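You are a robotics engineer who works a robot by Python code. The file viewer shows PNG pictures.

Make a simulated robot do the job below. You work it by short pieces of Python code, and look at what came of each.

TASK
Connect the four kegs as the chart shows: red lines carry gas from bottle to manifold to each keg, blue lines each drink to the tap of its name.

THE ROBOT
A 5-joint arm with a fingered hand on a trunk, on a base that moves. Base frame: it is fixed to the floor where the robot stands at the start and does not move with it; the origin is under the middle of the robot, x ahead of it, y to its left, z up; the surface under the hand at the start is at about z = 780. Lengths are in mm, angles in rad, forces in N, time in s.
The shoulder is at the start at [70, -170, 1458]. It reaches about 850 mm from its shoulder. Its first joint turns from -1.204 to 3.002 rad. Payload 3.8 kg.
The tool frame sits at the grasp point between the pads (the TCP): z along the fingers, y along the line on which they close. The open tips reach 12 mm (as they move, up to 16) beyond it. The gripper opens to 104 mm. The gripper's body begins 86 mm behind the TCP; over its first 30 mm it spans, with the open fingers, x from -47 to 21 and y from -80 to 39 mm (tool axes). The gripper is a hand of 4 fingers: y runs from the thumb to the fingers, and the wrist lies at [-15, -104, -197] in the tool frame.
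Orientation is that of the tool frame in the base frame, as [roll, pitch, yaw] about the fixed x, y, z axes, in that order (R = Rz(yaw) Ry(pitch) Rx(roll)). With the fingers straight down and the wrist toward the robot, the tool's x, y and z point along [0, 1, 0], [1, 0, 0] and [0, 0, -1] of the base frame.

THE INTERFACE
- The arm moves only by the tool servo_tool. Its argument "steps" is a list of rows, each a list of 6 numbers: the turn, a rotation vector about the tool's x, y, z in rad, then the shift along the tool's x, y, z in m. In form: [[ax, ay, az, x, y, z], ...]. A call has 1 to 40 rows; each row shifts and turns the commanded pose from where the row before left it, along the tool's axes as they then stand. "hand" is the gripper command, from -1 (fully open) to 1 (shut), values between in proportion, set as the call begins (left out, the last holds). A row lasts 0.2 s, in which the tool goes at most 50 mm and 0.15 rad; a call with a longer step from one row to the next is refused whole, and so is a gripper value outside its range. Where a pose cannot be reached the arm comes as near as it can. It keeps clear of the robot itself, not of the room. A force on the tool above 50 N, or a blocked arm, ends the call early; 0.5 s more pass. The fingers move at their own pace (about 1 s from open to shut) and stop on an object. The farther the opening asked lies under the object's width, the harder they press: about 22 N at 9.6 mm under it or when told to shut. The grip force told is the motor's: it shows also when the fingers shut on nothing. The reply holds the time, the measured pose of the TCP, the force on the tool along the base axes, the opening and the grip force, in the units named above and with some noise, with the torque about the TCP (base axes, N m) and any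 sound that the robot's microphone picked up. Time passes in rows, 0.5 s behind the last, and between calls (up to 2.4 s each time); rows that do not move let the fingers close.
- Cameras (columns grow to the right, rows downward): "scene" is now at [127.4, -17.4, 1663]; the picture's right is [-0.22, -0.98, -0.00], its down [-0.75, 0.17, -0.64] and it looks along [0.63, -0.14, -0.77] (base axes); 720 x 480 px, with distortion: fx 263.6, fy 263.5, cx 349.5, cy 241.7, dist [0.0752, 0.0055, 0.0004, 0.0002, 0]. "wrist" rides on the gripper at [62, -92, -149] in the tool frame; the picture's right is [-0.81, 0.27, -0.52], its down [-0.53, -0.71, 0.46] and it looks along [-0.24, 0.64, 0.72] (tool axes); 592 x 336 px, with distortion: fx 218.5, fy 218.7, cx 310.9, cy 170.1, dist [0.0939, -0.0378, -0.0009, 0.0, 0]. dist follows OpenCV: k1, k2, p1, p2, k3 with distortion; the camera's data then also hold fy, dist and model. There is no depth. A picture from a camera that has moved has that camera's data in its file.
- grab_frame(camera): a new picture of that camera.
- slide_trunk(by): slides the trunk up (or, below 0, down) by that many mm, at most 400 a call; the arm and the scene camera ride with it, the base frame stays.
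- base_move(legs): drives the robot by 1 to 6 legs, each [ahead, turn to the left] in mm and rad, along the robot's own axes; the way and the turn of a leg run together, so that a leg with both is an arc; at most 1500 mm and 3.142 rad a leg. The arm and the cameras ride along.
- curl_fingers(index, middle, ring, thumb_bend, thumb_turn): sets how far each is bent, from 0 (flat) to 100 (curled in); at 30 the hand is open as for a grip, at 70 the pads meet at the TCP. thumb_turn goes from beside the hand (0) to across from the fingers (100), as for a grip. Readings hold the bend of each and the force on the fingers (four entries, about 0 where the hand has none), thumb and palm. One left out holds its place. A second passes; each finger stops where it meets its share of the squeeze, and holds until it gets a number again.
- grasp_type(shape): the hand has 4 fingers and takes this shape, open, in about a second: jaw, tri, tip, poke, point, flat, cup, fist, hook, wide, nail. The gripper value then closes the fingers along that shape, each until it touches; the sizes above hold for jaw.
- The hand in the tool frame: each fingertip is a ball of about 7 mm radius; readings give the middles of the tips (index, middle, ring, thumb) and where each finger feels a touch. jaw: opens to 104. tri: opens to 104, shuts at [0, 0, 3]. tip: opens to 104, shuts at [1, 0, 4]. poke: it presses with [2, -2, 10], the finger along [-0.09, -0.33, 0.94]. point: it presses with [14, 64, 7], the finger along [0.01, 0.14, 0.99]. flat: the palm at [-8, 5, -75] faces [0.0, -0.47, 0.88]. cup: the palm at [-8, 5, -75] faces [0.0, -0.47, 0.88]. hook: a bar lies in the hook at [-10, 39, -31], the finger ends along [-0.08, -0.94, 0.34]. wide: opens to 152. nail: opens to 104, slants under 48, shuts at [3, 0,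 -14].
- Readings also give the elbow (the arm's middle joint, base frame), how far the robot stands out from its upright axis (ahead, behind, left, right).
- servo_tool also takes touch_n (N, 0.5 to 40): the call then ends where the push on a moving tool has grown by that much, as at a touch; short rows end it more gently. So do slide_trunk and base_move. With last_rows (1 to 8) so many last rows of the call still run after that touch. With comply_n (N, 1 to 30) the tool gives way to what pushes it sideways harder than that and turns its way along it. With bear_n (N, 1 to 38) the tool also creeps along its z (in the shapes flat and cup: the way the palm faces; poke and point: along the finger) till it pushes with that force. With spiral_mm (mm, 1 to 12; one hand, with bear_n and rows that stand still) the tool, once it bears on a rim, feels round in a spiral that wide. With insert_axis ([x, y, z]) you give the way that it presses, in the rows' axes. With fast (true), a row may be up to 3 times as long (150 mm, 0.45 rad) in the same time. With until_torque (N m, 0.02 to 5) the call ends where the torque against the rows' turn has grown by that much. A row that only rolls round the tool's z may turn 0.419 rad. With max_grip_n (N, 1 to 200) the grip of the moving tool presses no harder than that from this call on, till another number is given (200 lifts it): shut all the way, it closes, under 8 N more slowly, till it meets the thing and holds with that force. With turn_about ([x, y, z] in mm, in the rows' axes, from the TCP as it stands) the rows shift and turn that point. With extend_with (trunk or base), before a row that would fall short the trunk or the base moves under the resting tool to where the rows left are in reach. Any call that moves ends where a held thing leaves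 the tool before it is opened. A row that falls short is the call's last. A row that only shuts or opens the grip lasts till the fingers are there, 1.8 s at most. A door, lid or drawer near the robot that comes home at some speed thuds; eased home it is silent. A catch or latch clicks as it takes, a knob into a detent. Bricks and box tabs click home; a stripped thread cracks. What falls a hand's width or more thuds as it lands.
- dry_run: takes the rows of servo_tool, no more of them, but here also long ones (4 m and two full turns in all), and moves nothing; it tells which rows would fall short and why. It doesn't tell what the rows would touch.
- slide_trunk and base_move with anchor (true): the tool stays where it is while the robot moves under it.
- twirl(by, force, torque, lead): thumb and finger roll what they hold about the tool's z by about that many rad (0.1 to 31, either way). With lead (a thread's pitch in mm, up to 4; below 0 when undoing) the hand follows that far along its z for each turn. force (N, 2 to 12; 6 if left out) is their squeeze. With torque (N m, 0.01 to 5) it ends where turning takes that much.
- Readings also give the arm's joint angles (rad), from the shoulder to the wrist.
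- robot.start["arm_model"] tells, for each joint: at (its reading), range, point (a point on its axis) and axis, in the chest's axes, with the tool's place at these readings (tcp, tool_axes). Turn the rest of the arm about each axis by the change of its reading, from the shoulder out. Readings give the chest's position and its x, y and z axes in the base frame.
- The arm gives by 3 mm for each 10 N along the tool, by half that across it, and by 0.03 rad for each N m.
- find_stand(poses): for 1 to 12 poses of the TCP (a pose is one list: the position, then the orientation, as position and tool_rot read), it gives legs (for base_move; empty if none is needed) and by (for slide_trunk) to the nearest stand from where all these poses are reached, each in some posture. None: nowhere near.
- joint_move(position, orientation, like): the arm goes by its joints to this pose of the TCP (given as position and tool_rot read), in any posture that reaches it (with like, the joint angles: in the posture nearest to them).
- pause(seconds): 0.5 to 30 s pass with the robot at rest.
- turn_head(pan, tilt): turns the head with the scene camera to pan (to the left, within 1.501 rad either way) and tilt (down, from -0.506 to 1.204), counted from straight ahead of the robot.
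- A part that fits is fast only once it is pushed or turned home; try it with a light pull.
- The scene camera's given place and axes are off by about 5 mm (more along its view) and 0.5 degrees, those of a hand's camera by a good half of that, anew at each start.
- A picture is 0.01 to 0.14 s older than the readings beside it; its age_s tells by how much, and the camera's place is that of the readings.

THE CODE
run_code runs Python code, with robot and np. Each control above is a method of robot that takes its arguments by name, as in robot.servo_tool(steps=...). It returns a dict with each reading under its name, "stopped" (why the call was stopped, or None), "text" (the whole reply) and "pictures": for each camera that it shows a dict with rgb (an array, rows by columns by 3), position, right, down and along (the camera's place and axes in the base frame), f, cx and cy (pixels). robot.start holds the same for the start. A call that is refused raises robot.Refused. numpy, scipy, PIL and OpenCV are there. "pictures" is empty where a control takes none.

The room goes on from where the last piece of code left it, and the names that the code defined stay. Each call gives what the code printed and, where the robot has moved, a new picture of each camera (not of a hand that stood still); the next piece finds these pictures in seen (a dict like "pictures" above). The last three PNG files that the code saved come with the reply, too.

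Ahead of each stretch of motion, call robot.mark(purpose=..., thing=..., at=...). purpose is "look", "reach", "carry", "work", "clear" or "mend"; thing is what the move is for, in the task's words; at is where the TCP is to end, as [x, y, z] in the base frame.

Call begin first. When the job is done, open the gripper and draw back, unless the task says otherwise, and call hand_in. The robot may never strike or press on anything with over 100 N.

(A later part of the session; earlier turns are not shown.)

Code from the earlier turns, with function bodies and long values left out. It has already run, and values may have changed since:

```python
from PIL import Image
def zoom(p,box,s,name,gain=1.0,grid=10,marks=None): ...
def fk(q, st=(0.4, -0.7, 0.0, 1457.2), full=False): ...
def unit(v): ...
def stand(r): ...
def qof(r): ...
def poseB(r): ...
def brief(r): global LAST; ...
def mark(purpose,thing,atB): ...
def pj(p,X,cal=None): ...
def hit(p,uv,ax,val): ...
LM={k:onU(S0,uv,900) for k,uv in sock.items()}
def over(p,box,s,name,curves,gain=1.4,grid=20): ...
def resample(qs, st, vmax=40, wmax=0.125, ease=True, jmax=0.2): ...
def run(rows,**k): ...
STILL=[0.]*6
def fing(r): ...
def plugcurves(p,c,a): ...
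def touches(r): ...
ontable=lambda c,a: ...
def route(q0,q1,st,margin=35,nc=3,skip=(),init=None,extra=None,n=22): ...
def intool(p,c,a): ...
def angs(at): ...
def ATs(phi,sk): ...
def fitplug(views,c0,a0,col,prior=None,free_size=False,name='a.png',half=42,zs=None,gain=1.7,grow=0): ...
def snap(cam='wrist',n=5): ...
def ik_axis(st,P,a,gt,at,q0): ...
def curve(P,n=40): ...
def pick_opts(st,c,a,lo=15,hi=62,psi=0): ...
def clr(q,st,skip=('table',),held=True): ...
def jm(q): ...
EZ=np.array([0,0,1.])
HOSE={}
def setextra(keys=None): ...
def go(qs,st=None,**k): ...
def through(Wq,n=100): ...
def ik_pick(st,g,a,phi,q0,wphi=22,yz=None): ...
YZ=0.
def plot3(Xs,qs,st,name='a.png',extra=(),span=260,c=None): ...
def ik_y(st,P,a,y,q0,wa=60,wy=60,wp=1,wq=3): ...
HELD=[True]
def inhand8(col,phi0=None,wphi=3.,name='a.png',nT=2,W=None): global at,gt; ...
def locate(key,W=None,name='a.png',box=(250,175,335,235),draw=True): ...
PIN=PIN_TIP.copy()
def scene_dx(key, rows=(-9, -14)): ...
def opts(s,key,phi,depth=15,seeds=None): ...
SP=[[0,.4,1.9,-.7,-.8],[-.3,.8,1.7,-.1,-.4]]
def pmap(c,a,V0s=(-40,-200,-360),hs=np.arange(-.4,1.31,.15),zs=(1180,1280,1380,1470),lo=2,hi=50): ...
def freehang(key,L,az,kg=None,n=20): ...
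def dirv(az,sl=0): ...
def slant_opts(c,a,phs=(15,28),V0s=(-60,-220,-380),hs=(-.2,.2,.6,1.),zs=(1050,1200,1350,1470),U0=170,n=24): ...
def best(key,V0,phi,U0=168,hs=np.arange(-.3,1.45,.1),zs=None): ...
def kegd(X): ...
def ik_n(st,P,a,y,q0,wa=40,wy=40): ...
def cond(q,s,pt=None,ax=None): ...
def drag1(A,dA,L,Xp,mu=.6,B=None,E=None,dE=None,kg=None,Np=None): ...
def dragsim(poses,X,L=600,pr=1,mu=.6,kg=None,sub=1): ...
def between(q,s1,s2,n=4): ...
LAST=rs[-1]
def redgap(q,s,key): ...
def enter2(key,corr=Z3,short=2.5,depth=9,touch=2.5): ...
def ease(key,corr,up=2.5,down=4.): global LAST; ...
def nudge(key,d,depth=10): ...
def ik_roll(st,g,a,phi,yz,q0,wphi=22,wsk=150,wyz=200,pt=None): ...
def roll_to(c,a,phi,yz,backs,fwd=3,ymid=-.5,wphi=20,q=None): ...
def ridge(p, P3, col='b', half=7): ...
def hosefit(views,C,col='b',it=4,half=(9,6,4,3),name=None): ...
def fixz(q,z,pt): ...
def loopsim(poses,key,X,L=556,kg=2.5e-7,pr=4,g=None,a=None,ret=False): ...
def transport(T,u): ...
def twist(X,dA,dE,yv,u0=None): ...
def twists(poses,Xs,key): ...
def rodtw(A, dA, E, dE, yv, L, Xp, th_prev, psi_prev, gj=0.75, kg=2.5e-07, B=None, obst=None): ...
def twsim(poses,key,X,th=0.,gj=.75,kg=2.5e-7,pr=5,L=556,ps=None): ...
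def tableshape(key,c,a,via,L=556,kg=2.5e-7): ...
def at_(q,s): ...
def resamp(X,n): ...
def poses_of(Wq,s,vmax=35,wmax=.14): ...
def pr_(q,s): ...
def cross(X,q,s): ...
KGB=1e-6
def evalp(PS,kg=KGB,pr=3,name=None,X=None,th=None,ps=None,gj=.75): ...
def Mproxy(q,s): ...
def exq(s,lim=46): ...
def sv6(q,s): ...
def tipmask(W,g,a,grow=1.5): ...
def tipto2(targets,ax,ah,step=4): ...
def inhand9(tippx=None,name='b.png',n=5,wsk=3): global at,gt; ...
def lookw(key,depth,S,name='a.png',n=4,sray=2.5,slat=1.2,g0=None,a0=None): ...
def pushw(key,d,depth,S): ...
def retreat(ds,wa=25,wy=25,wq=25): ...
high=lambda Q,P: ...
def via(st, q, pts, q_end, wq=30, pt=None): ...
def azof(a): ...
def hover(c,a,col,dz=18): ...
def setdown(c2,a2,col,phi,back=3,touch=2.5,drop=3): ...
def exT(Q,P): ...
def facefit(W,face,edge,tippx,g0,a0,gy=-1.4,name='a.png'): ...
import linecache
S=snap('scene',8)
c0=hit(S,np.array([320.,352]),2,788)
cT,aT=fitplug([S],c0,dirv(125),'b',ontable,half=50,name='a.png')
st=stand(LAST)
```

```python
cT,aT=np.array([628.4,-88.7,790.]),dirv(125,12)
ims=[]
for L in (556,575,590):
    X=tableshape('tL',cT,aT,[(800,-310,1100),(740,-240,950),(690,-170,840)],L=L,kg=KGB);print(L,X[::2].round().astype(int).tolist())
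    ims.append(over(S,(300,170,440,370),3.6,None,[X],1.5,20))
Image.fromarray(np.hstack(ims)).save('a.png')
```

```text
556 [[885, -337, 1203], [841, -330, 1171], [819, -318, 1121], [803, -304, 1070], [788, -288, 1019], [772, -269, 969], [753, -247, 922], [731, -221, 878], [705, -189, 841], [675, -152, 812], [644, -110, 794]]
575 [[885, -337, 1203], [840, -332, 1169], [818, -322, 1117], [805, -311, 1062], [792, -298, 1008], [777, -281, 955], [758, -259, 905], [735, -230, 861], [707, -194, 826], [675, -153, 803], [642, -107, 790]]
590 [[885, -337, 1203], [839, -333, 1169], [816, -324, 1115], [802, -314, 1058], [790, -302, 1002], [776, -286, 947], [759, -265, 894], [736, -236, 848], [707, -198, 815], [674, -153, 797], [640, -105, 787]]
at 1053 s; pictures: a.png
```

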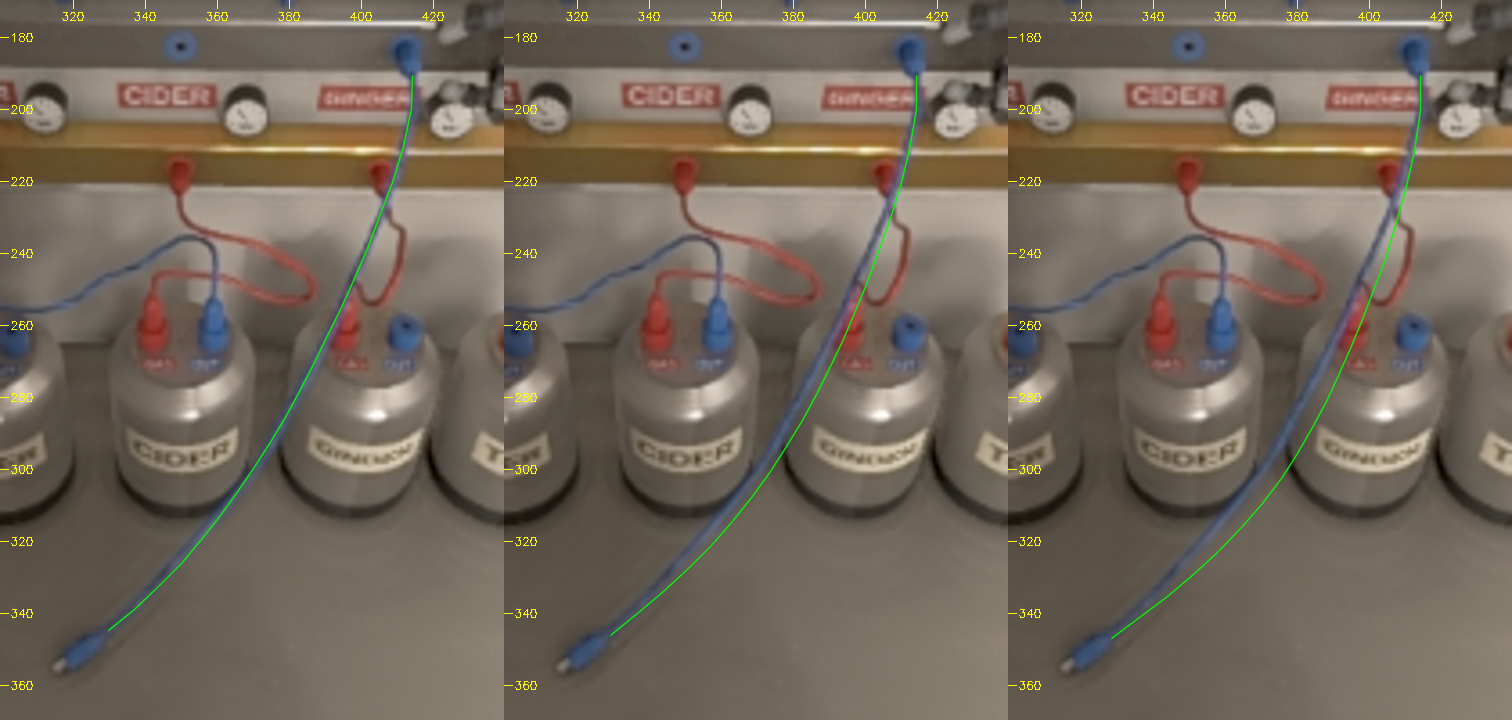

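```python
cT,aT=np.array([628.2,-89.4,791.5]),dirv(123,17)
XH=tableshape('tL',cT,aT,[(800,-310,1100),(740,-240,950),(690,-170,840)],L=554,kg=KGB);HOSE['B3']=XH;setextra(['R5','R2','R1','R3','B4','B3'])
for h in np.arange(.9,1.35,.05):
    for z in (1300,1320,1340,1360,1394):
        s=(st[0],st[1],h,z)
        for ph,q in pick_opts(s,cT,aT,6,22):
            if jm(q)>.05: print(round(h,2),z,round(ph),q.round(2),round(jm(q),2),clr(q,s)[:2],round(cond(q,s)),round(sv6(q,s)))
```

```text
0.9 1300 14 [-0.36  0.41  2.04 -1.11  0.57] 0.45 (16, 'x5') 33 98
0.9 1320 14 [-0.37  0.43  1.97 -0.99  0.63] 0.53 (18, 'x5') 39 99
0.9 1340 15 [-0.36  0.4   1.89 -0.93  0.61] 0.6 (17, 'x5') 38 103
0.9 1360 16 [-0.35  0.37  1.82 -0.87  0.58] 0.67 (16, 'x5') 37 106
0.9 1394 17 [-0.32  0.33  1.69 -0.76  0.54] 0.71 (15, 'x5') 35 110
0.95 1300 13 [-0.41  0.48  2.05 -1.1   0.68] 0.44 (17, 'x5') 40 93
0.95 1320 15 [-0.43  0.5   1.98 -0.97  0.74] 0.52 (18, 'x5') 46 95
0.95 1340 16 [-0.41  0.46  1.91 -0.91  0.7 ] 0.59 (17, 'x5') 45 99
0.95 1360 16 [-0.4   0.42  1.83 -0.85  0.67] 0.66 (16, 'x5') 44 104
0.95 1394 18 [-0.37  0.37  1.7  -0.75  0.62] 0.75 (14, 'x5') 42 108
1.0 1300 14 [-0.47  0.55  2.07 -1.08  0.79] 0.43 (16, 'x5') 45 88
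1.0 1320 15 [-0.48  0.56  1.99 -0.95  0.85] 0.5 (18, 'x5') 51 90
1.0 1340 16 [-0.47  0.52  1.92 -0.89  0.8 ] 0.58 (16, 'x5') 51 96
1.0 1360 17 [-0.45  0.48  1.84 -0.84  0.77] 0.65 (15, 'x5') 50 101
1.05 1300 14 [-0.56  0.68  2.07 -0.98  1.01] 0.43 (19, 'x5') 54 79
1.05 1320 16 [-0.54  0.62  2.   -0.93  0.96] 0.5 (17, 'x5') 55 86
1.05 1340 17 [-0.52  0.57  1.93 -0.88  0.91] 0.57 (14, 'x5') 56 93
1.1 1300 16 [-0.63  0.75  2.07 -0.96  1.13] 0.42 (16, 'x5') 55 74
at 1053 s; pictures: none, as the robot has not moved
```

```python
st=stand(LAST);q0=qof(LAST);sP=(st[0],st[1],.9,1330);sH=(st[0],st[1],.9,st[3])
ph,qP=pick_opts(sP,cT-aT*3,aT,6,24)[0];print(ph,qP.round(2),fk(qP,sP)[1].round(2))
print([clr(qP,s)[:2] for q,s in between(qP,st,sH,8)],[clr(qP,s)[:2] for q,s in between(qP,sH,sP,5)])
p0,R0=fk(q0,st)
B=route(q0,qP,st,margin=50,nc=4,n=30)
qs=resample(B,st,vmax=42,wmax=.135,jmax=.16);print(len(qs))
for q in qs[::2]: p,R=fk(q,st);print(q.round(2),p.round(),R[:,2].round(2),clr(q,st,())[:2],round(sv6(q,st)))
```

```text
14.555258205662023 [-0.37  0.43  1.93 -0.96  0.63] [[-0.52  0.85  0.04]
 [ 0.85  0.52  0.  ]
 [-0.02  0.04 -1.  ]]
[(54, 'x5'), (39, 'x5'), (31, 'x5'), (30, 'x5'), (31, 'x5'), (41, 'x5'), (55, 'x5'), (70, 'x5')] [(59, 'x5'), (48, 'x5'), (37, 'x5'), (27, 'x5'), (18, 'x5')]
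34
[-0.78  2.09  1.19  0.88 -1.7 ] [ 889. -365. 1213.] [ 0.29  0.92 -0.26] (25, 'tapbar') 102
[-0.76  1.98  1.22  0.92 -1.61] [ 867. -382. 1193.] [ 0.36  0.92 -0.18] (49, 'tapbar') 111
[-0.73  1.86  1.27  0.94 -1.46] [ 842. -394. 1168.] [ 0.46  0.88 -0.12] (50, 'tapbar') 120
[-0.71  1.75  1.33  0.94 -1.29] [ 819. -396. 1141.] [ 0.56  0.82 -0.09] (63, 'x3') 126
[-0.7   1.65  1.39  0.92 -1.11] [ 797. -394. 1115.] [ 0.65  0.75 -0.11] (65, 'x3') 129
[-0.7   1.55  1.45  0.88 -0.92] [ 776. -389. 1089.] [ 0.72  0.67 -0.17] (64, 'x3') 128
[-0.7   1.47  1.51  0.83 -0.73] [ 755. -383. 1063.] [ 0.76  0.59 -0.25] (61, 'x3') 124
[-0.7   1.37  1.56  0.75 -0.54] [ 735. -375. 1037.] [ 0.79  0.51 -0.35] (65, 'x3') 118
[-0.7   1.28  1.62  0.65 -0.36] [ 717. -368. 1012.] [ 0.78  0.42 -0.45] (74, 'x3') 110
[-0.69  1.17  1.67  0.53 -0.19] [ 703. -360.  988.] [ 0.76  0.33 -0.55] (86, 'x3') 102
[-0.67  1.06  1.73  0.37 -0.04] [ 693. -353.  965.] [ 0.72  0.24 -0.65] (78, 'kegG') 95
[-0.64  0.94  1.78  0.18  0.08] [ 687. -346.  944.] [ 0.67  0.14 -0.73] (66, 'kegG') 92
[-0.6   0.83  1.83 -0.04  0.19] [ 683. -339.  924.] [ 0.59  0.05 -0.81] (54, 'kegG') 93
[-0.55  0.71  1.87 -0.28  0.29] [ 678. -332.  905.] [ 0.48 -0.02 -0.88] (49, 'kegG') 93
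[-0.49  0.6   1.91 -0.52  0.39] [ 669. -323.  889.] [ 0.34 -0.06 -0.94] (54, 'kegG') 92
[-0.43  0.5   1.93 -0.75  0.49] [ 657. -313.  875.] [ 0.19 -0.06 -0.98] (64, 'kegG') 95
[-0.38  0.44  1.93 -0.93  0.61] [ 644. -304.  865.] [ 0.06 -0.02 -1.  ] (73, 'x5') 99
at 1053 s; pictures: none, as the robot has not moved
```

```python
mark('reach','the free plug of the blue LAGER line',cT+EZ*64)
r=go(qs)
brief(robot.base_move(legs=[[0,float(.9-stand(LAST)[2])]]));st=stand(LAST)
brief(robot.turn_head(pan=-.7,tilt=.85))
W=snap(n=4);S=snap('scene',6)
tipon=lambda c,a:[(c[2]+14*a[2]-787.3)*2.]
for vs,nm in (([W],'b.png'),([W,S],'a.png')):
    cc,aa=fitplug(vs,cT,aT,'b',tipon,half=40,name=nm,grow=-1);print(cc.round(1),azof(aa),round(np.degrees(np.arcsin(-aa[2])),1),round(fitplug.cost,1))
```

```text
t=1060.9 stop=None P=[ 640.1 -302.2  861.9] F=[0.3 0.  0.6] T=[0.03 0.   0.01] w=34.3 gf=0.1 q=[-0.375  0.429  1.932 -0.955  0.634] st=[ 167.759 -197.442    0.472 1394.3  ]
    ["joints allow a turn about the tool's z of: [0.0, 0.0]"]
t=1062.8 stop=None P=[641.4 -99.1 861.6] F=[ 0.1 -0.1  1.1] T=[ 0.01  0.   -0.01] w=34.3 gf=0.1 q=[-0.377  0.431  1.934 -0.955  0.634] st=[ 167.784 -197.64     0.896 1394.3  ]
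t=1064.0 stop=None P=[641.4 -99.2 861.5] F=[-0.4  0.3  0.3] T=[-0.01  0.02 -0.01] w=34.3 gf=0.1 q=[-0.377  0.431  1.934 -0.955  0.634] st=[ 167.858 -197.429    0.895 1394.3  ]
[626.7 -90.3 795.8] 112.5 37.0 4.7
[626.1 -90.2 796.9] 108.0 43.4 14.4
at 1064 s; pictures: scene, wrist, b.png, a.png
```

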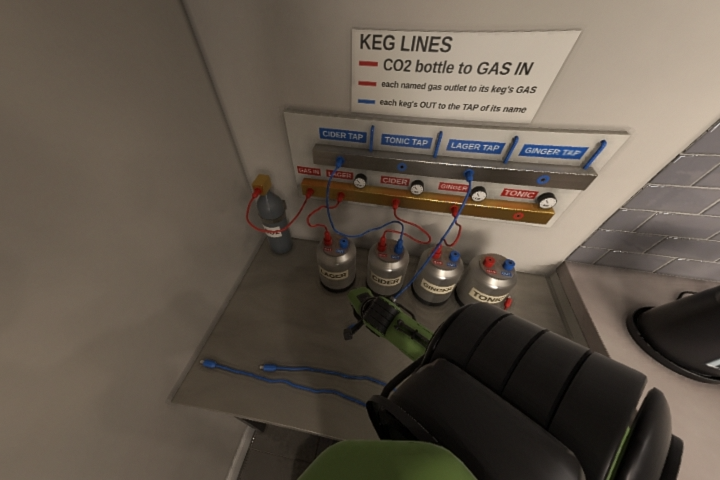

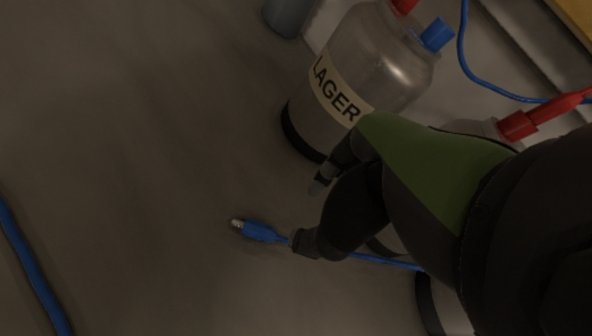

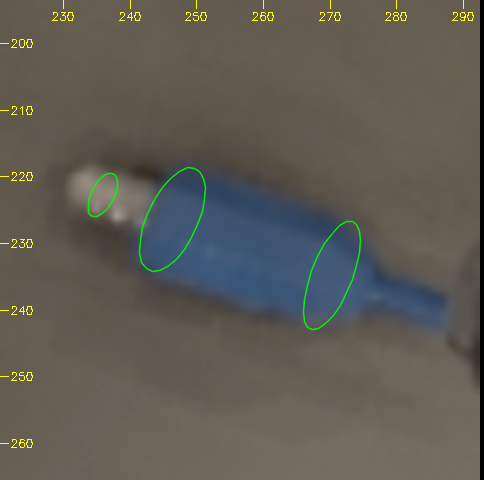

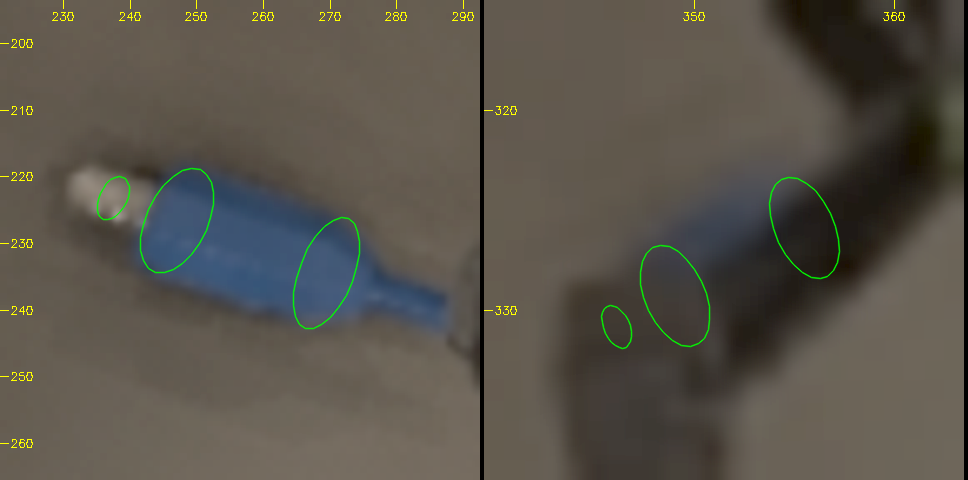

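```python
ims=[]
for sl in (0,10,20,30):
    c,a=fitplug([W],cT,dirv(122,sl),'b',lambda c,a:[(c[2]+14*a[2]-787.5)*2.,(np.degrees(np.arcsin(-a[2]))-sl)*3],half=40,name=None,grow=-1);print(sl,c.round(1),azof(a),round(fitplug.cost,2),pj(W,c+a*27).round(1))
    ims.append(over(W,(222,205,292,255),7,None,plugcurves(W,c,a),1.8,10))
Image.fromarray(np.vstack([np.hstack(ims[:2]),np.hstack(ims[2:])])).save('a.png')
Image.fromarray(zoom(W,(200,170,460,320),5,None,2.,20)).save('b.png')
```

```text
0 [629.7 -89.  787.6] 129.3 10.15 [231.9 221.1]
10 [628.8 -89.4 790.5] 124.4 9.99 [232.1 220.6]
20 [628.  -89.8 792.4] 120.8 7.12 [232.7 221.3]
30 [627.3 -90.3 794.5] 116.6 4.95 [234.4 222.1]
at 1064 s; pictures: a.png, b.png
```

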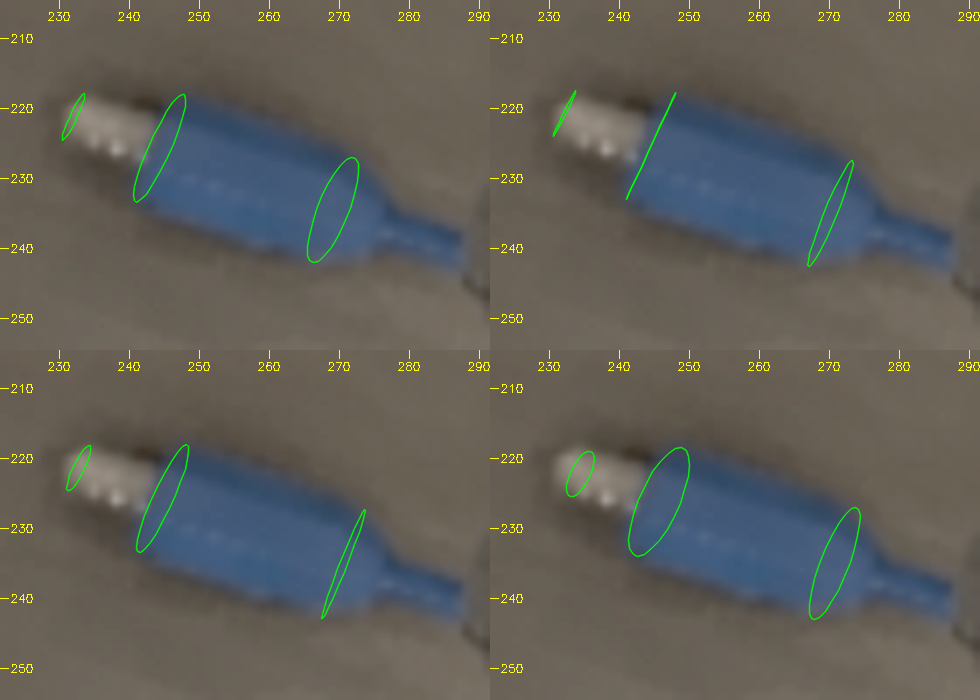

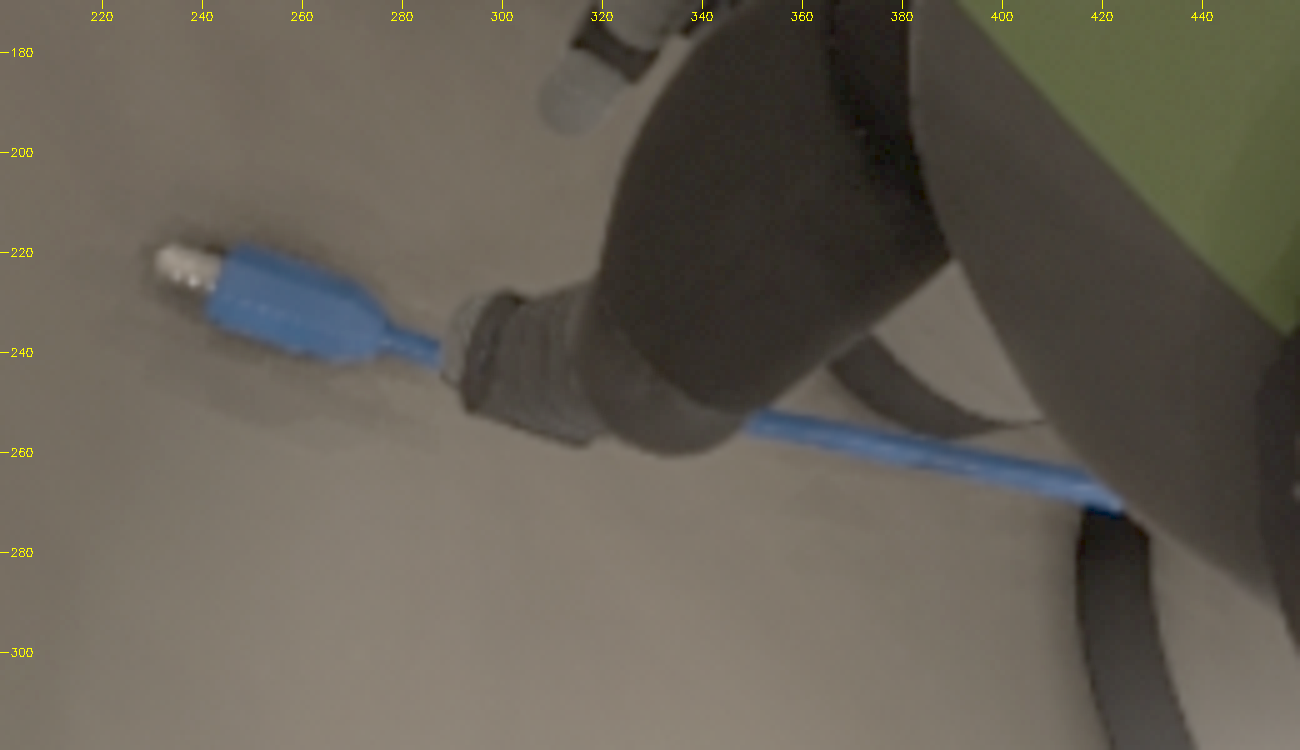

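```python
W1=W;cT,aT=np.array([628.,-89.8,792.6]),dirv(120.5,20)
print(PIN,YZ)
for z in (1300,1315,1330,1345):
    s=(st[0],st[1],st[2],z);q=ik_pick(s,cT-aT*2.5,aT,14,qof(LAST));R=fk(q,s)[1];print(z,q.round(2),angs(R.T@aT),R[:,1].round(3))
sP=(st[0],st[1],st[2],1326)
pm,Rm=poseB(LAST);pf,Rf=fk(qof(LAST),st);off=(pf+Rf@PIN)-(pm+Rm@PIN);print(off)
qP=ik_pick(sP,cT-aT*2.5+off,aT,14,qof(LAST))
mark('reach','the free plug of the blue LAGER line',cT+EZ*20)
r=go(resample(through([qof(LAST),qP]),st,vmax=12,wmax=.06))
P,R=poseB(LAST);brief(robot.slide_trunk(by=-float((P+R@PIN)[2]-793-22)))
W2=snap(n=4);P,R=W2['pose']
for sl in (0,10,20,30):
    c,a=fitplug([W1,W2],cT,dirv(122,sl),'b',lambda c,a:[(c[2]+14*a[2]-787.5)*2.,(np.degrees(np.arcsin(-a[2]))-sl)*3],half=40,name='a.png' if sl==20 else None,grow=-1);print(sl,c.round(1),azof(a),round(fitplug.cost,2),(P+R@PIN-c).round(1))
```

```text
[ 0.3 -0.5  3.3] 0.0
1300 [-0.36  0.41  2.05 -1.13  0.61] phi 17.7 skew 0.1 [ 0.861  0.508 -0.   ]
1315 [-0.36  0.4   2.   -1.07  0.6 ] phi 18.4 skew 0.1 [ 0.861  0.509 -0.   ]
1330 [-0.36  0.39  1.94 -1.01  0.6 ] phi 19.1 skew 0.1 [ 0.861  0.509 -0.   ]
1345 [-0.35  0.37  1.89 -0.96  0.59] phi 19.7 skew 0.1 [ 0.861  0.509 -0.   ]
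[ 0.514 -0.589  1.585]
t=1064.9 stop=None P=[629.4 -93.  868.1] F=[-0.7  0.1 -0.3] T=[-0.01 -0.03 -0.02] w=34.3 gf=0.1 q=[-0.361  0.396  1.967 -1.037  0.607] st=[ 167.883 -197.628    0.895 1394.3  ]
    ["joints allow a turn about the tool's z of: [0.0, 0.0]"]
t=1066.1 stop=None P=[629.7 -92.6 817.4] F=[ 0.1 -0.2 -0.2] T=[ 0.02  0.   -0.01] w=34.3 gf=0.0 q=[-0.36   0.393  1.965 -1.035  0.604] st=[ 167.535 -197.269    0.895 1344.6  ]
0 [627.8 -89.2 792.4] 129.8 19.12 [ 1.3 -3.5 21.6]
10 [628.1 -89.1 791.7] 124.7 15.11 [ 0.9 -3.5 22.3]
20 [627.8 -89.6 793. ] 120.5 11.44 [ 1.2 -3.  21.1]
30 [627.3 -90.1 794.6] 115.7 7.67 [ 1.8 -2.6 19.4]
at 1066 s; pictures: scene, wrist, a.png
```

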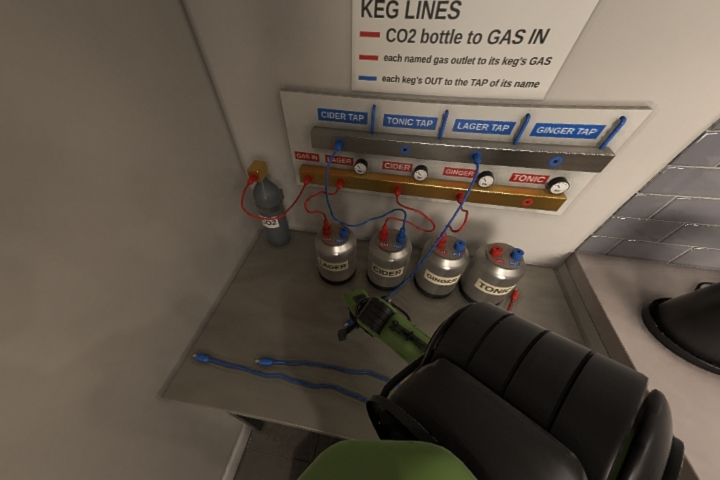

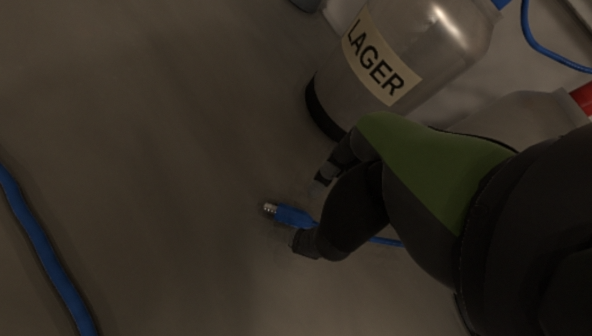

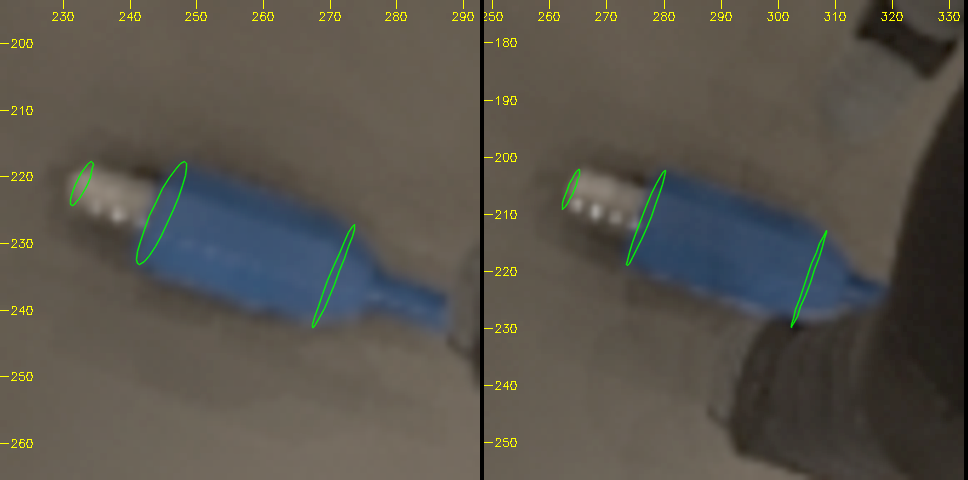

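```python
cT,aT=np.array([627.8,-89.6,793.]),dirv(120.5,20)
P,R=W2['pose'];d=(cT-aT*2.5+EZ*1.0)-(P+R@PIN);print(d.round(1))
r=robot.slide_trunk(by=float(d[2]),touch_n=2.5);brief(r)
W=snap(n=3);P,R=W['pose']
cc,aa=fitplug([W],cT,aT,'b',lambda c,a:[(c[2]-793)*1.5,(np.degrees(np.arcsin(-a[2]))-20)*1.],half=34,name='a.png',grow=-2);g_,a_=intool(W,cc,aa);print(cc.round(1),'plug in tool',g_.round(1),angs(a_),'offset',round((g_[2]-3.3)*a_[0]-(g_[0]-.3)*a_[2],1),touches(r),LAST['fingertips'])
```

```text
[ -0.1   1.  -19.2]
t=1067.9 stop=None P=[630.7 -92.8 797.4] F=[0.2 0.4 0.9] T=[-0.    0.02  0.  ] w=34.3 gf=0.0 q=[-0.36   0.393  1.958 -1.028  0.604] st=[ 167.385 -196.885    0.895 1326.1  ]
[628.  -88.7 793.1] plug in tool [4.7 0.4 4.6] phi 18.9 skew -1.6 offset -0.2 [] [[-0.3, 24.9, 4.1], [-9.6, -3.2, -47.2], [-24.7, -7.5, -56.3], [0.4, -24.8, 3.1]]
at 1068 s; pictures: scene, wrist, a.png
```

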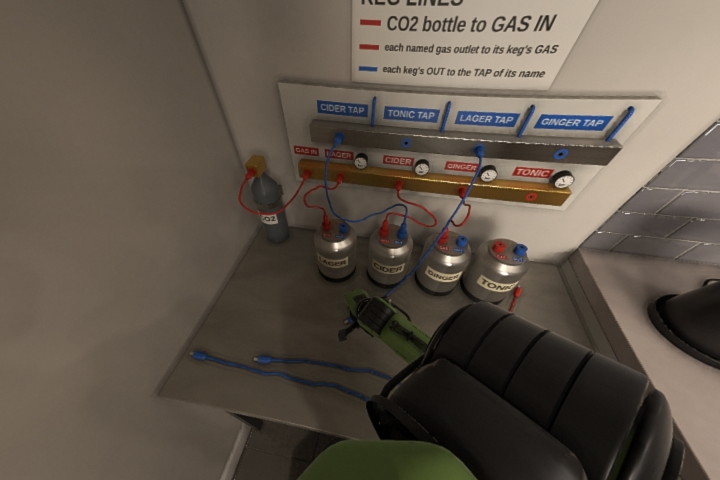

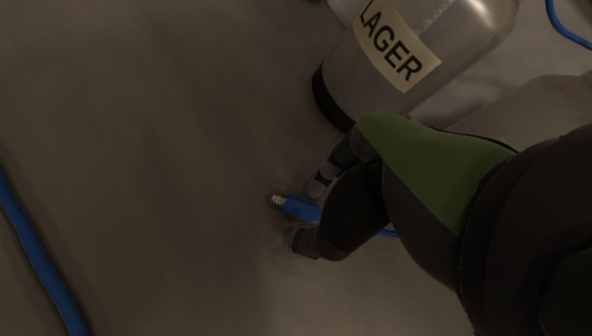

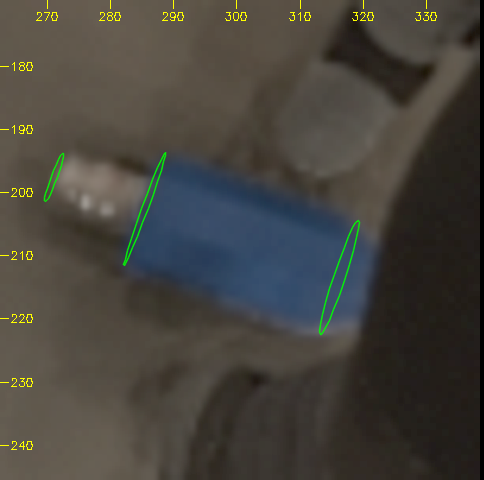

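```python
mark('reach','the free plug of the blue LAGER line',poseB(LAST)[0])
r=run([[0,0,0,0,0,-.0004]]*2+[STILL]*3,hand=1);fing(r);HELD[0]=True
gt,at=np.array([3.8,-.8,5.]),ATs(19,0)
inhand8('b',19,3,nT=1)
```

```text
t=1070.6 stop=None P=[629.8 -94.4 799.9] F=[ 0.1 -0.3  0.1] T=[ 0.02 -0.01  0.  ] w=9.4 gf=22.1 q=[-0.363  0.396  1.967 -1.033  0.607] st=[ 167.385 -196.885    0.895 1326.1  ]
    ['mean force: [-0.21, 0.1, 0.04]', 'touch: [[1.1, 7.8, 4.2], -, -, [-0.2, -7.7, 2.1]]', "joints allow a turn about the tool's z of: [0.0, 0.0]"]
   tips [[0.7, 10.5, 4.2], [-8.3, -2.5, -57.4], [-24.3, -4.1, -65.8], [0.0, -12.7, 2.5]] forces [20.5, 0.0, 0.0, 0.1, 20.6, 0.0] bend [66.0, 100.0, 100.0, 66.0, 100.0]
   in hand [ 3.1 -0.1  6.4] phi 20.0 skew 0.4 offset 2.0 ym -0.1 cost 15.4 tip px [271.9 199.1] 20.4 [0.7, 10.5, 4.2] [0.0, -12.7, 2.5]
at 1071 s; pictures: scene, wrist, a.png
```

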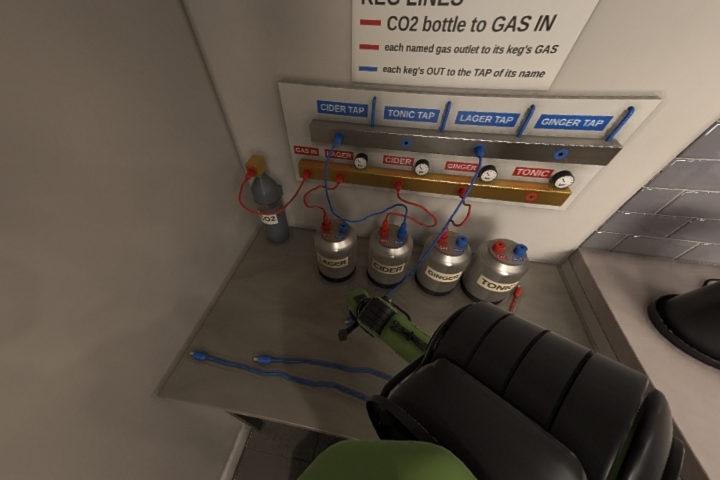

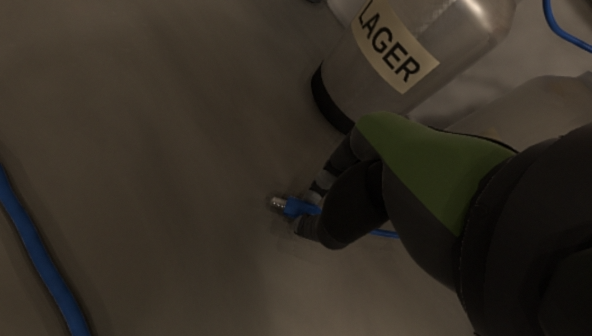

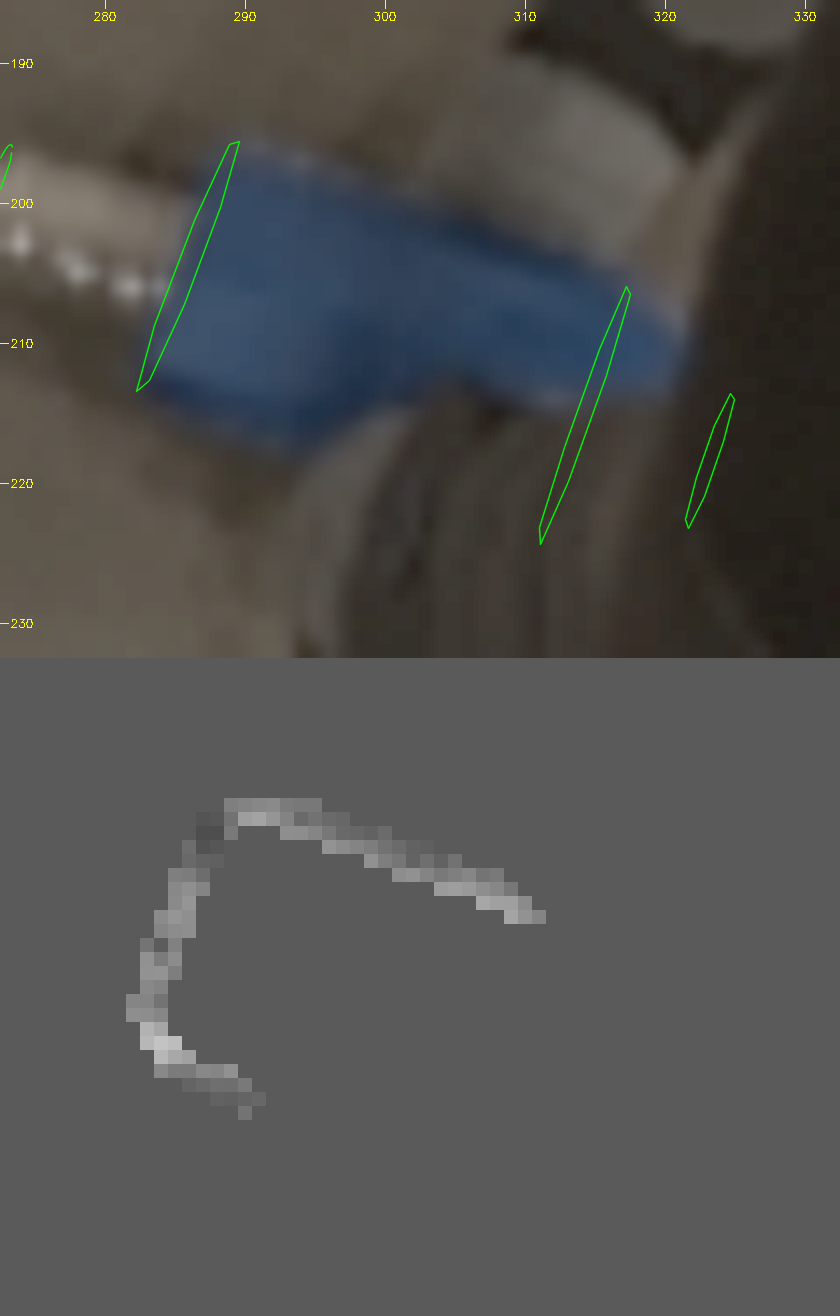

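```python
gt,at=np.array([3.1,-.5,6.1]),ATs(19.5,0)
st=stand(LAST);q0=qof(LAST);key='kLo';setextra(['R5','R2','R1','R3','B4'])
sB=(st[0],st[1],st[2],1400)
qg,e=ik_axis(sB,LM[key]+EZ*(14+27),-EZ,gt,ATs(16,0),[-.22,.64,1.69,-.04,-.81]);print(qg.round(2),e,clr(qg,sB),cond(qg,sB),redgap(qg,sB,key))
a0=fk(q0,st)[1]@at;Wq=[q0]
for P_,f,y_ in (((640,-95,930),.35,(.8,.6,0)),((668,-85,1000),.7,(.5,.85,0)),((715,-62,1050),1,(.1,1,0)),((775,-38,1052),1,(-.2,1,0))):
    Wq.append(ik_y(sB,P_,unit(a0*(1-f)-EZ*f),y_,Wq[-1],wa=60,wy=25,wq=3))
Wq.append(qg)
PS=between(q0,st,sB,3)+poses_of(Wq,sB)
Xs,Ms=twsim(PS,'tL',resamp(XH,24),kg=KGB,pr=0,L=554)
for i in range(0,len(PS),1):
    q,s=PS[i];p,R=fk(q,s);print(i,q.round(2),(p+R@gt).round(),(R@at).round(2),R[:,1].round(2),Ms[i].round(),cross(Xs[i],q,s)[:3],clr(q,s)[:2],'low',Xs[i][Xs[i][:,2].argmin()].round())
plot3(Xs[::2]+[Xs[-1]],[qg],sB,span=300,c=(740,-180,1020),extra=[curve(HOSE[k],45) for k in ('R1','R2','R3','B4')])
```

```text
[-0.23  0.69  1.81 -0.24 -0.71] 2.4375357843136696e-13 (9, 'x4', 20) 50.070652520441854 (np.float64(32.8), 18)
len 554
0 [-0.36  0.4   1.97 -1.03  0.61] [628. -91. 818.] [-0.47  0.81 -0.35] [0.86 0.51 0.  ] [10.  4.  3.] (30, 20, [-62, 2, -7]) (88, 'kegC') low [ 639. -109.  818.]
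1 [-0.36  0.4   1.97 -1.03  0.61] [628. -91. 842.] [-0.47  0.81 -0.35] [0.86 0.51 0.  ] [19.  3.  5.] (32, 20, [-61, 1, -2]) (88, 'kegC') low [ 638. -107.  841.]
2 [-0.36  0.4   1.97 -1.03  0.61] [628. -91. 867.] [-0.47  0.81 -0.35] [0.86 0.51 0.  ] [26.  2.  8.] (35, 20, [-60, 0, 2]) (88, 'kegC') low [ 637. -106.  864.]
3 [-0.29  0.4   2.01 -1.23  0.56] [635. -92. 886.] [-0.47  0.78 -0.42] [ 0.87  0.49 -0.06] [34. -0. 16.] (36, 20, [-58, 0, 7]) (82, 'kegC') low [ 643. -106.  883.]
4 [-0.23  0.4   2.06 -1.42  0.48] [639. -96. 912.] [-0.49  0.72 -0.49] [ 0.86  0.5  -0.12] [42. -1. 24.] (38, 20, [-56, 0, 10]) (80, 'kegC') low [ 709. -229.  905.]
5 [-0.21  0.41  2.13 -1.48  0.35] [642. -95. 936.] [-0.54  0.64 -0.55] [ 0.8   0.58 -0.12] [48. -5. 28.] (40, 20, [-54, -2, 13]) (84, 'kegL') low [ 723. -243.  918.]
6 [-0.25  0.44  2.18 -1.42  0.26] [646. -96. 947.] [-0.58  0.56 -0.59] [ 0.73  0.67 -0.08] [ 50. -10.  30.] (40, 20, [-52, -4, 14]) (88, 'kegL') low [ 735. -261.  925.]
7 [-0.29  0.47  2.21 -1.35  0.18] [649. -98. 956.] [-0.6   0.49 -0.64] [ 0.65  0.76 -0.04] [ 52. -14.  31.] (41, 20, [-51, -5, 14]) (93, 'kegL') low [ 738. -257.  930.]
8 [-0.33  0.51  2.24 -1.27  0.11] [652. -98. 965.] [-0.6   0.41 -0.68] [ 0.56  0.83 -0.  ] [ 53. -18.  32.] (41, 20, [-49, -7, 14]) (99, 'kegL') low [ 743. -251.  935.]
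9 [-0.37  0.54  2.27 -1.19  0.04] [656. -96. 974.] [-0.6   0.33 -0.73] [0.46 0.89 0.02] [ 54. -20.  35.] (41, 20, [-48, -7, 14]) (105, 'kegL') low [ 755. -262.  941.]
10 [-0.4   0.58  2.29 -1.1  -0.04] [660. -93. 984.] [-0.57  0.25 -0.78] [0.36 0.93 0.04] [ 55. -19.  38.] (39, 20, [-47, -6, 14]) (110, 'kegL') low [ 771. -241.  945.]
11 [-0.42  0.62  2.3  -1.03 -0.12] [666. -87. 996.] [-0.53  0.18 -0.83] [0.25 0.97 0.05] [ 55. -28.  35.] (42, 20, [-46, -10, 14]) (113, 'kegL') low [ 775. -234.  954.]
12 [-0.42  0.66  2.3  -0.96 -0.2 ] [ 676.  -81. 1008.] [-0.47  0.11 -0.88] [0.15 0.99 0.04] [ 56. -36.  36.] (44, 20, [-45, -13, 15]) (109, 'x1') low [ 788. -248.  964.]
13 [-0.43  0.7   2.29 -0.91 -0.28] [ 688.  -77. 1020.] [-0.39  0.03 -0.92] [0.05 1.   0.01] [ 58. -33.  48.] (43, 20, [-45, -11, 15]) (99, 'x1') low [ 807. -226.  973.]
14 [-0.43  0.74  2.29 -0.86 -0.37] [ 700.  -73. 1031.] [-0.31 -0.04 -0.95] [-0.04  1.   -0.03] [ 58. -36.  51.] (42, 20, [-43, -12, 15]) (89, 'x1') low [ 814. -238.  983.]
15 [-0.43  0.79  2.27 -0.8  -0.46] [ 710.  -68. 1043.] [-0.21 -0.1  -0.97] [-0.12  0.99 -0.08] [ 55. -41.  50.] (42, 20, [-42, -13, 13]) (79, 'x1') low [ 817. -227.  992.]
16 [-0.42  0.81  2.23 -0.66 -0.51] [ 721.  -52. 1053.] [-0.12 -0.1  -0.99] [-0.21  0.98 -0.07] [ 44. -54.  27.] (41, 20, [-40, -18, 9]) (64, 'x1') low [ 811. -221. 1001.]
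17 [-0.37  0.82  2.1  -0.48 -0.53] [ 752.  -40. 1053.] [-0.06 -0.04 -1.  ] [-0.25  0.97 -0.03] [ 21. -67.  -4.] (38, 22, [-36, -23, 1]) (46, 'x1') low [ 806. -230. 1002.]
18 [-0.32  0.81  1.97 -0.34 -0.57] [ 786.  -37. 1051.] [-0.   -0.01 -1.  ] [-0.26  0.97 -0.01] [ -2. -70. -34.] (30, 22, [-33, -24, -7]) (33, 'x4') low [ 800. -238. 1001.]
19 [-0.23  0.69  1.81 -0.24 -0.71] [ 812.  -26. 1032.] [ 0.06  0.01 -1.  ] [-0.23  0.97 -0.  ] [-18. -66. -61.] (25, 22, [-33, -45, -21]) (9, 'x4') low [ 792. -238.  998.]
at 1071 s; pictures: a.png
```

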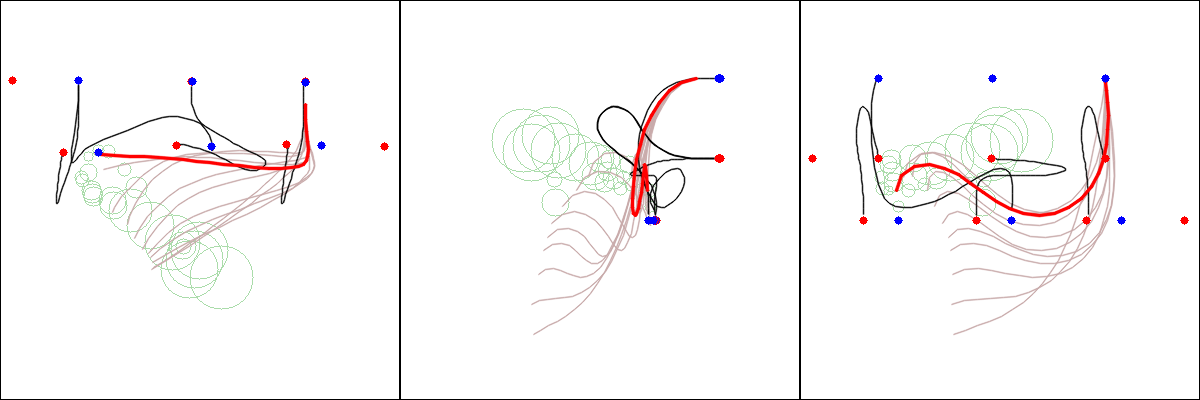

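```python
X0=resamp(XH,24)
def trial(way,pr=True,s=None,end=None,key_='tL',X=None,pre=None,L=554):
    s=s or sB;Wq=[q0]
    for P_,a_,y_ in way: Wq.append(ik_y(s,P_,a_,y_,Wq[-1],wa=50,wy=50,wq=3))
    Wq.append(qg if end is None else end);PS=(between(q0,st,s,2) if pre is None else pre)+poses_of(Wq,s)
    Xs,Ms=twsim(PS,key_,X0 if X is None else X,kg=KGB,pr=0,L=L)
    if pr:
        for i in range(0,len(PS),pr):
            q,s_=PS[i];p,R=fk(q,s_);print(i,q.round(2),(p+R@gt).round(),(R@at).round(2),R[:,1].round(2),Ms[i].round(),cross(Xs[i],q,s_)[0],clr(q,s_,())[:2],round(sv6(q,s_)))
    print('My',Ms[:,0].round().astype(int).tolist());return Wq,PS,Xs,Ms
A=trial((((650,-85,930),(-.55,.75,-.35),(.6,.65,.45)),((685,-70,1005),(-.5,.55,-.67),(.0,.78,.62)),((730,-50,1055),(-.2,.25,-.95),(-.25,.92,.28)),((780,-34,1054),(0,0,-1),(-.25,.97,0))),2)
B=trial((((680,-90,905),(-.45,.8,-.4),(.75,.58,.3)),((715,-80,985),(-.35,.6,-.72),(.2,.8,.56)),((745,-55,1050),(-.1,.25,-.96),(-.2,.94,.26)),((785,-34,1054),(0,0,-1),(-.25,.97,0))),2)
```

```text
len 554
0 [-0.36  0.4   1.97 -1.03  0.61] [628. -91. 830.] [-0.47  0.81 -0.35] [0.86 0.51 0.  ] [15.  4.  4.] 31 (73, 'table') 101
2 [-0.45  0.47  1.99 -0.85  0.68] [632. -92. 878.] [-0.49  0.82 -0.3 ] [0.83 0.54 0.11] [27. -4.  4.] 36 (85, 'kegC') 94
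4 [-0.55  0.64  2.03 -0.57  0.72] [646. -88. 918.] [-0.61  0.74 -0.29] [0.68 0.67 0.29] [ 31. -19.   5.] 40 (79, 'kegC') 84
6 [-0.56  0.81  2.06 -0.42  0.67] [667. -76. 961.] [-0.7   0.6  -0.39] [0.46 0.79 0.39] [ 36. -30.  14.] 43 (87, 'kegL') 80
8 [-0.57  0.95  2.08 -0.34  0.56] [682. -68. 992.] [-0.71  0.43 -0.55] [0.22 0.89 0.41] [ 34. -46.  13.] 45 (93, 'kegL') 79
10 [-0.56  1.    2.11 -0.34  0.34] [ 694.  -61. 1013.] [-0.63  0.28 -0.73] [0.01 0.94 0.35] [ 36. -52.  20.] 47 (94, 'x1') 76
12 [-0.5   1.01  2.14 -0.41  0.09] [ 719.  -52. 1040.] [-0.45  0.16 -0.88] [-0.14  0.96  0.24] [ 42. -53.  32.] 46 (69, 'x1') 71
14 [-0.43  0.99  2.13 -0.42 -0.2 ] [ 745.  -41. 1065.] [-0.22  0.05 -0.97] [-0.26  0.96  0.11] [ 32. -64.  19.] 43 (48, 'x1') 70
16 [-0.31  0.79  1.97 -0.36 -0.59] [ 785.  -33. 1052.] [ 0.   -0.01 -1.  ] [-0.25  0.97 -0.01] [ -2. -70. -37.] 30 (32, 'x4') 83
My [15, 26, 27, 29, 31, 34, 36, 37, 34, 32, 36, 43, 42, 39, 32, 19, -2, -18]
0 [-0.36  0.4   1.97 -1.03  0.61] [628. -91. 830.] [-0.47  0.81 -0.35] [0.86 0.51 0.  ] [15.  4.  4.] 31 (73, 'table') 101
2 [-0.39  0.49  1.97 -0.88  0.68] [656. -88. 885.] [-0.48  0.82 -0.33] [0.83 0.54 0.12] [30. -9. 11.] 38 (67, 'kegC') 95
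4 [-0.44  0.67  1.98 -0.67  0.67] [695. -91. 924.] [-0.56  0.73 -0.4 ] [0.68 0.68 0.28] [ 34. -28.  23.] 42 (42, 'kegC') 84
6 [-0.47  0.8   2.03 -0.58  0.55] [710. -84. 961.] [-0.61  0.58 -0.54] [0.47 0.81 0.33] [ 34. -44.  23.] 44 (63, 'kegL') 77
8 [-0.48  0.89  2.07 -0.52  0.39] [719. -74. 992.] [-0.6   0.41 -0.68] [0.25 0.91 0.33] [ 34. -50.  23.] 44 (78, 'kegL') 72
10 [-0.47  0.94  2.1  -0.49  0.18] [ 731.  -65. 1019.] [-0.5   0.25 -0.83] [0.04 0.96 0.27] [ 45. -47.  41.] 45 (76, 'x4') 70
12 [-0.44  0.97  2.11 -0.46 -0.06] [ 744.  -54. 1045.] [-0.34  0.11 -0.93] [-0.14  0.98  0.17] [ 41. -56.  36.] 44 (60, 'x1') 69
14 [-0.37  0.9   2.06 -0.41 -0.38] [ 767.  -41. 1059.] [-0.11  0.01 -0.99] [-0.25  0.97  0.04] [ 21. -68.   5.] 38 (43, 'x1') 74
16 [-0.23  0.69  1.81 -0.24 -0.71] [ 812.  -26. 1032.] [ 0.06  0.01 -1.  ] [-0.23  0.97  0.  ] [-18. -66. -61.] 25 (9, 'x4') 95
My [15, 26, 30, 32, 34, 36, 34, 31, 34, 41, 45, 44, 41, 34, 21, -3, -18]
at 1071 s; pictures: none, as the robot has not moved
```

```python
Wq=A[0];qs=resample(through(Wq),sB,vmax=28,wmax=.11);print(len(qs),min(clr(q,sB)[:2] for q in qs))
mark('carry','the blue LAGER line to the LAGER keg OUT post',fk(qg,sB)[0])
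brief(robot.slide_trunk(by=float(1400-stand(LAST)[3])));fing(LAST)
r=go(qs);fing(r)
inhand8('b',17,4,name='b.png',nT=0);locate(key)
```

```text
23 (9, 'x4')
t=1072.6 stop=None P=[630.  -92.6 872.9] F=[ 0.4  0.3 -0.6] T=[-0.01  0.01  0.01] w=9.4 gf=22.1 q=[-0.363  0.398  1.979 -1.045  0.609] st=[ 168.156 -197.391    0.895 1396.5  ]
    ['touch: [[0.6, 7.9, 3.1], -, -, [0.2, -8.0, 2.2]]']
   tips [[0.7, 10.5, 4.2], [-8.3, -2.5, -57.4], [-24.3, -4.1, -65.8], [0.0, -12.7, 2.5]] forces [20.5, 0.1, 0.0, 0.1, 20.5, 0.0] bend [66.0, 100.0, 100.0, 66.0, 100.0]
t=1077.6 stop=None P=[ 808.4  -27.3 1036.5] F=[0.4 1.1 0.5] T=[ 0.01 -0.04  0.02] w=9.3 gf=22.0 q=[-0.222  0.686  1.808 -0.236 -0.719] st=[ 168.291 -196.87     0.895 1401.4  ]
    ['touch: [[1.4, 6.7, 5.0], -, -, [-0.6, -8.7, 2.0]]', "joints allow a turn about the tool's z of: [0.0, 0.0]"]
   tips [[0.7, 10.5, 4.2], [-8.3, -2.5, -57.4], [-24.3, -4.1, -65.8], [0.0, -12.7, 2.5]] forces [20.3, 0.1, 0.0, 0.0, 20.0, 0.1] bend [66.0, 100.0, 100.0, 66.0, 100.0]
   in hand [ 3.7 -0.8  5.1] phi 16.4 skew -2.5 offset 0.8 ym -0.8 cost 19.0 tip px [271.1 199.1] 20.3 [0.7, 10.5, 4.2] [0.0, -12.7, 2.5]
post [ 0.606 -1.126 -0.254  0.003  0.    -0.001 -0.015  0.017] 5.2
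   tip-sock [ 2.  -1.  13.7] along 0.8 across 2.1 axis [ 0.018 -0.041 -0.999] ray [ 0.72  0.67 -0.15] local [ 0.8 -1.2  0.2]
at 1078 s; pictures: scene, wrist, b.png, a.png
```

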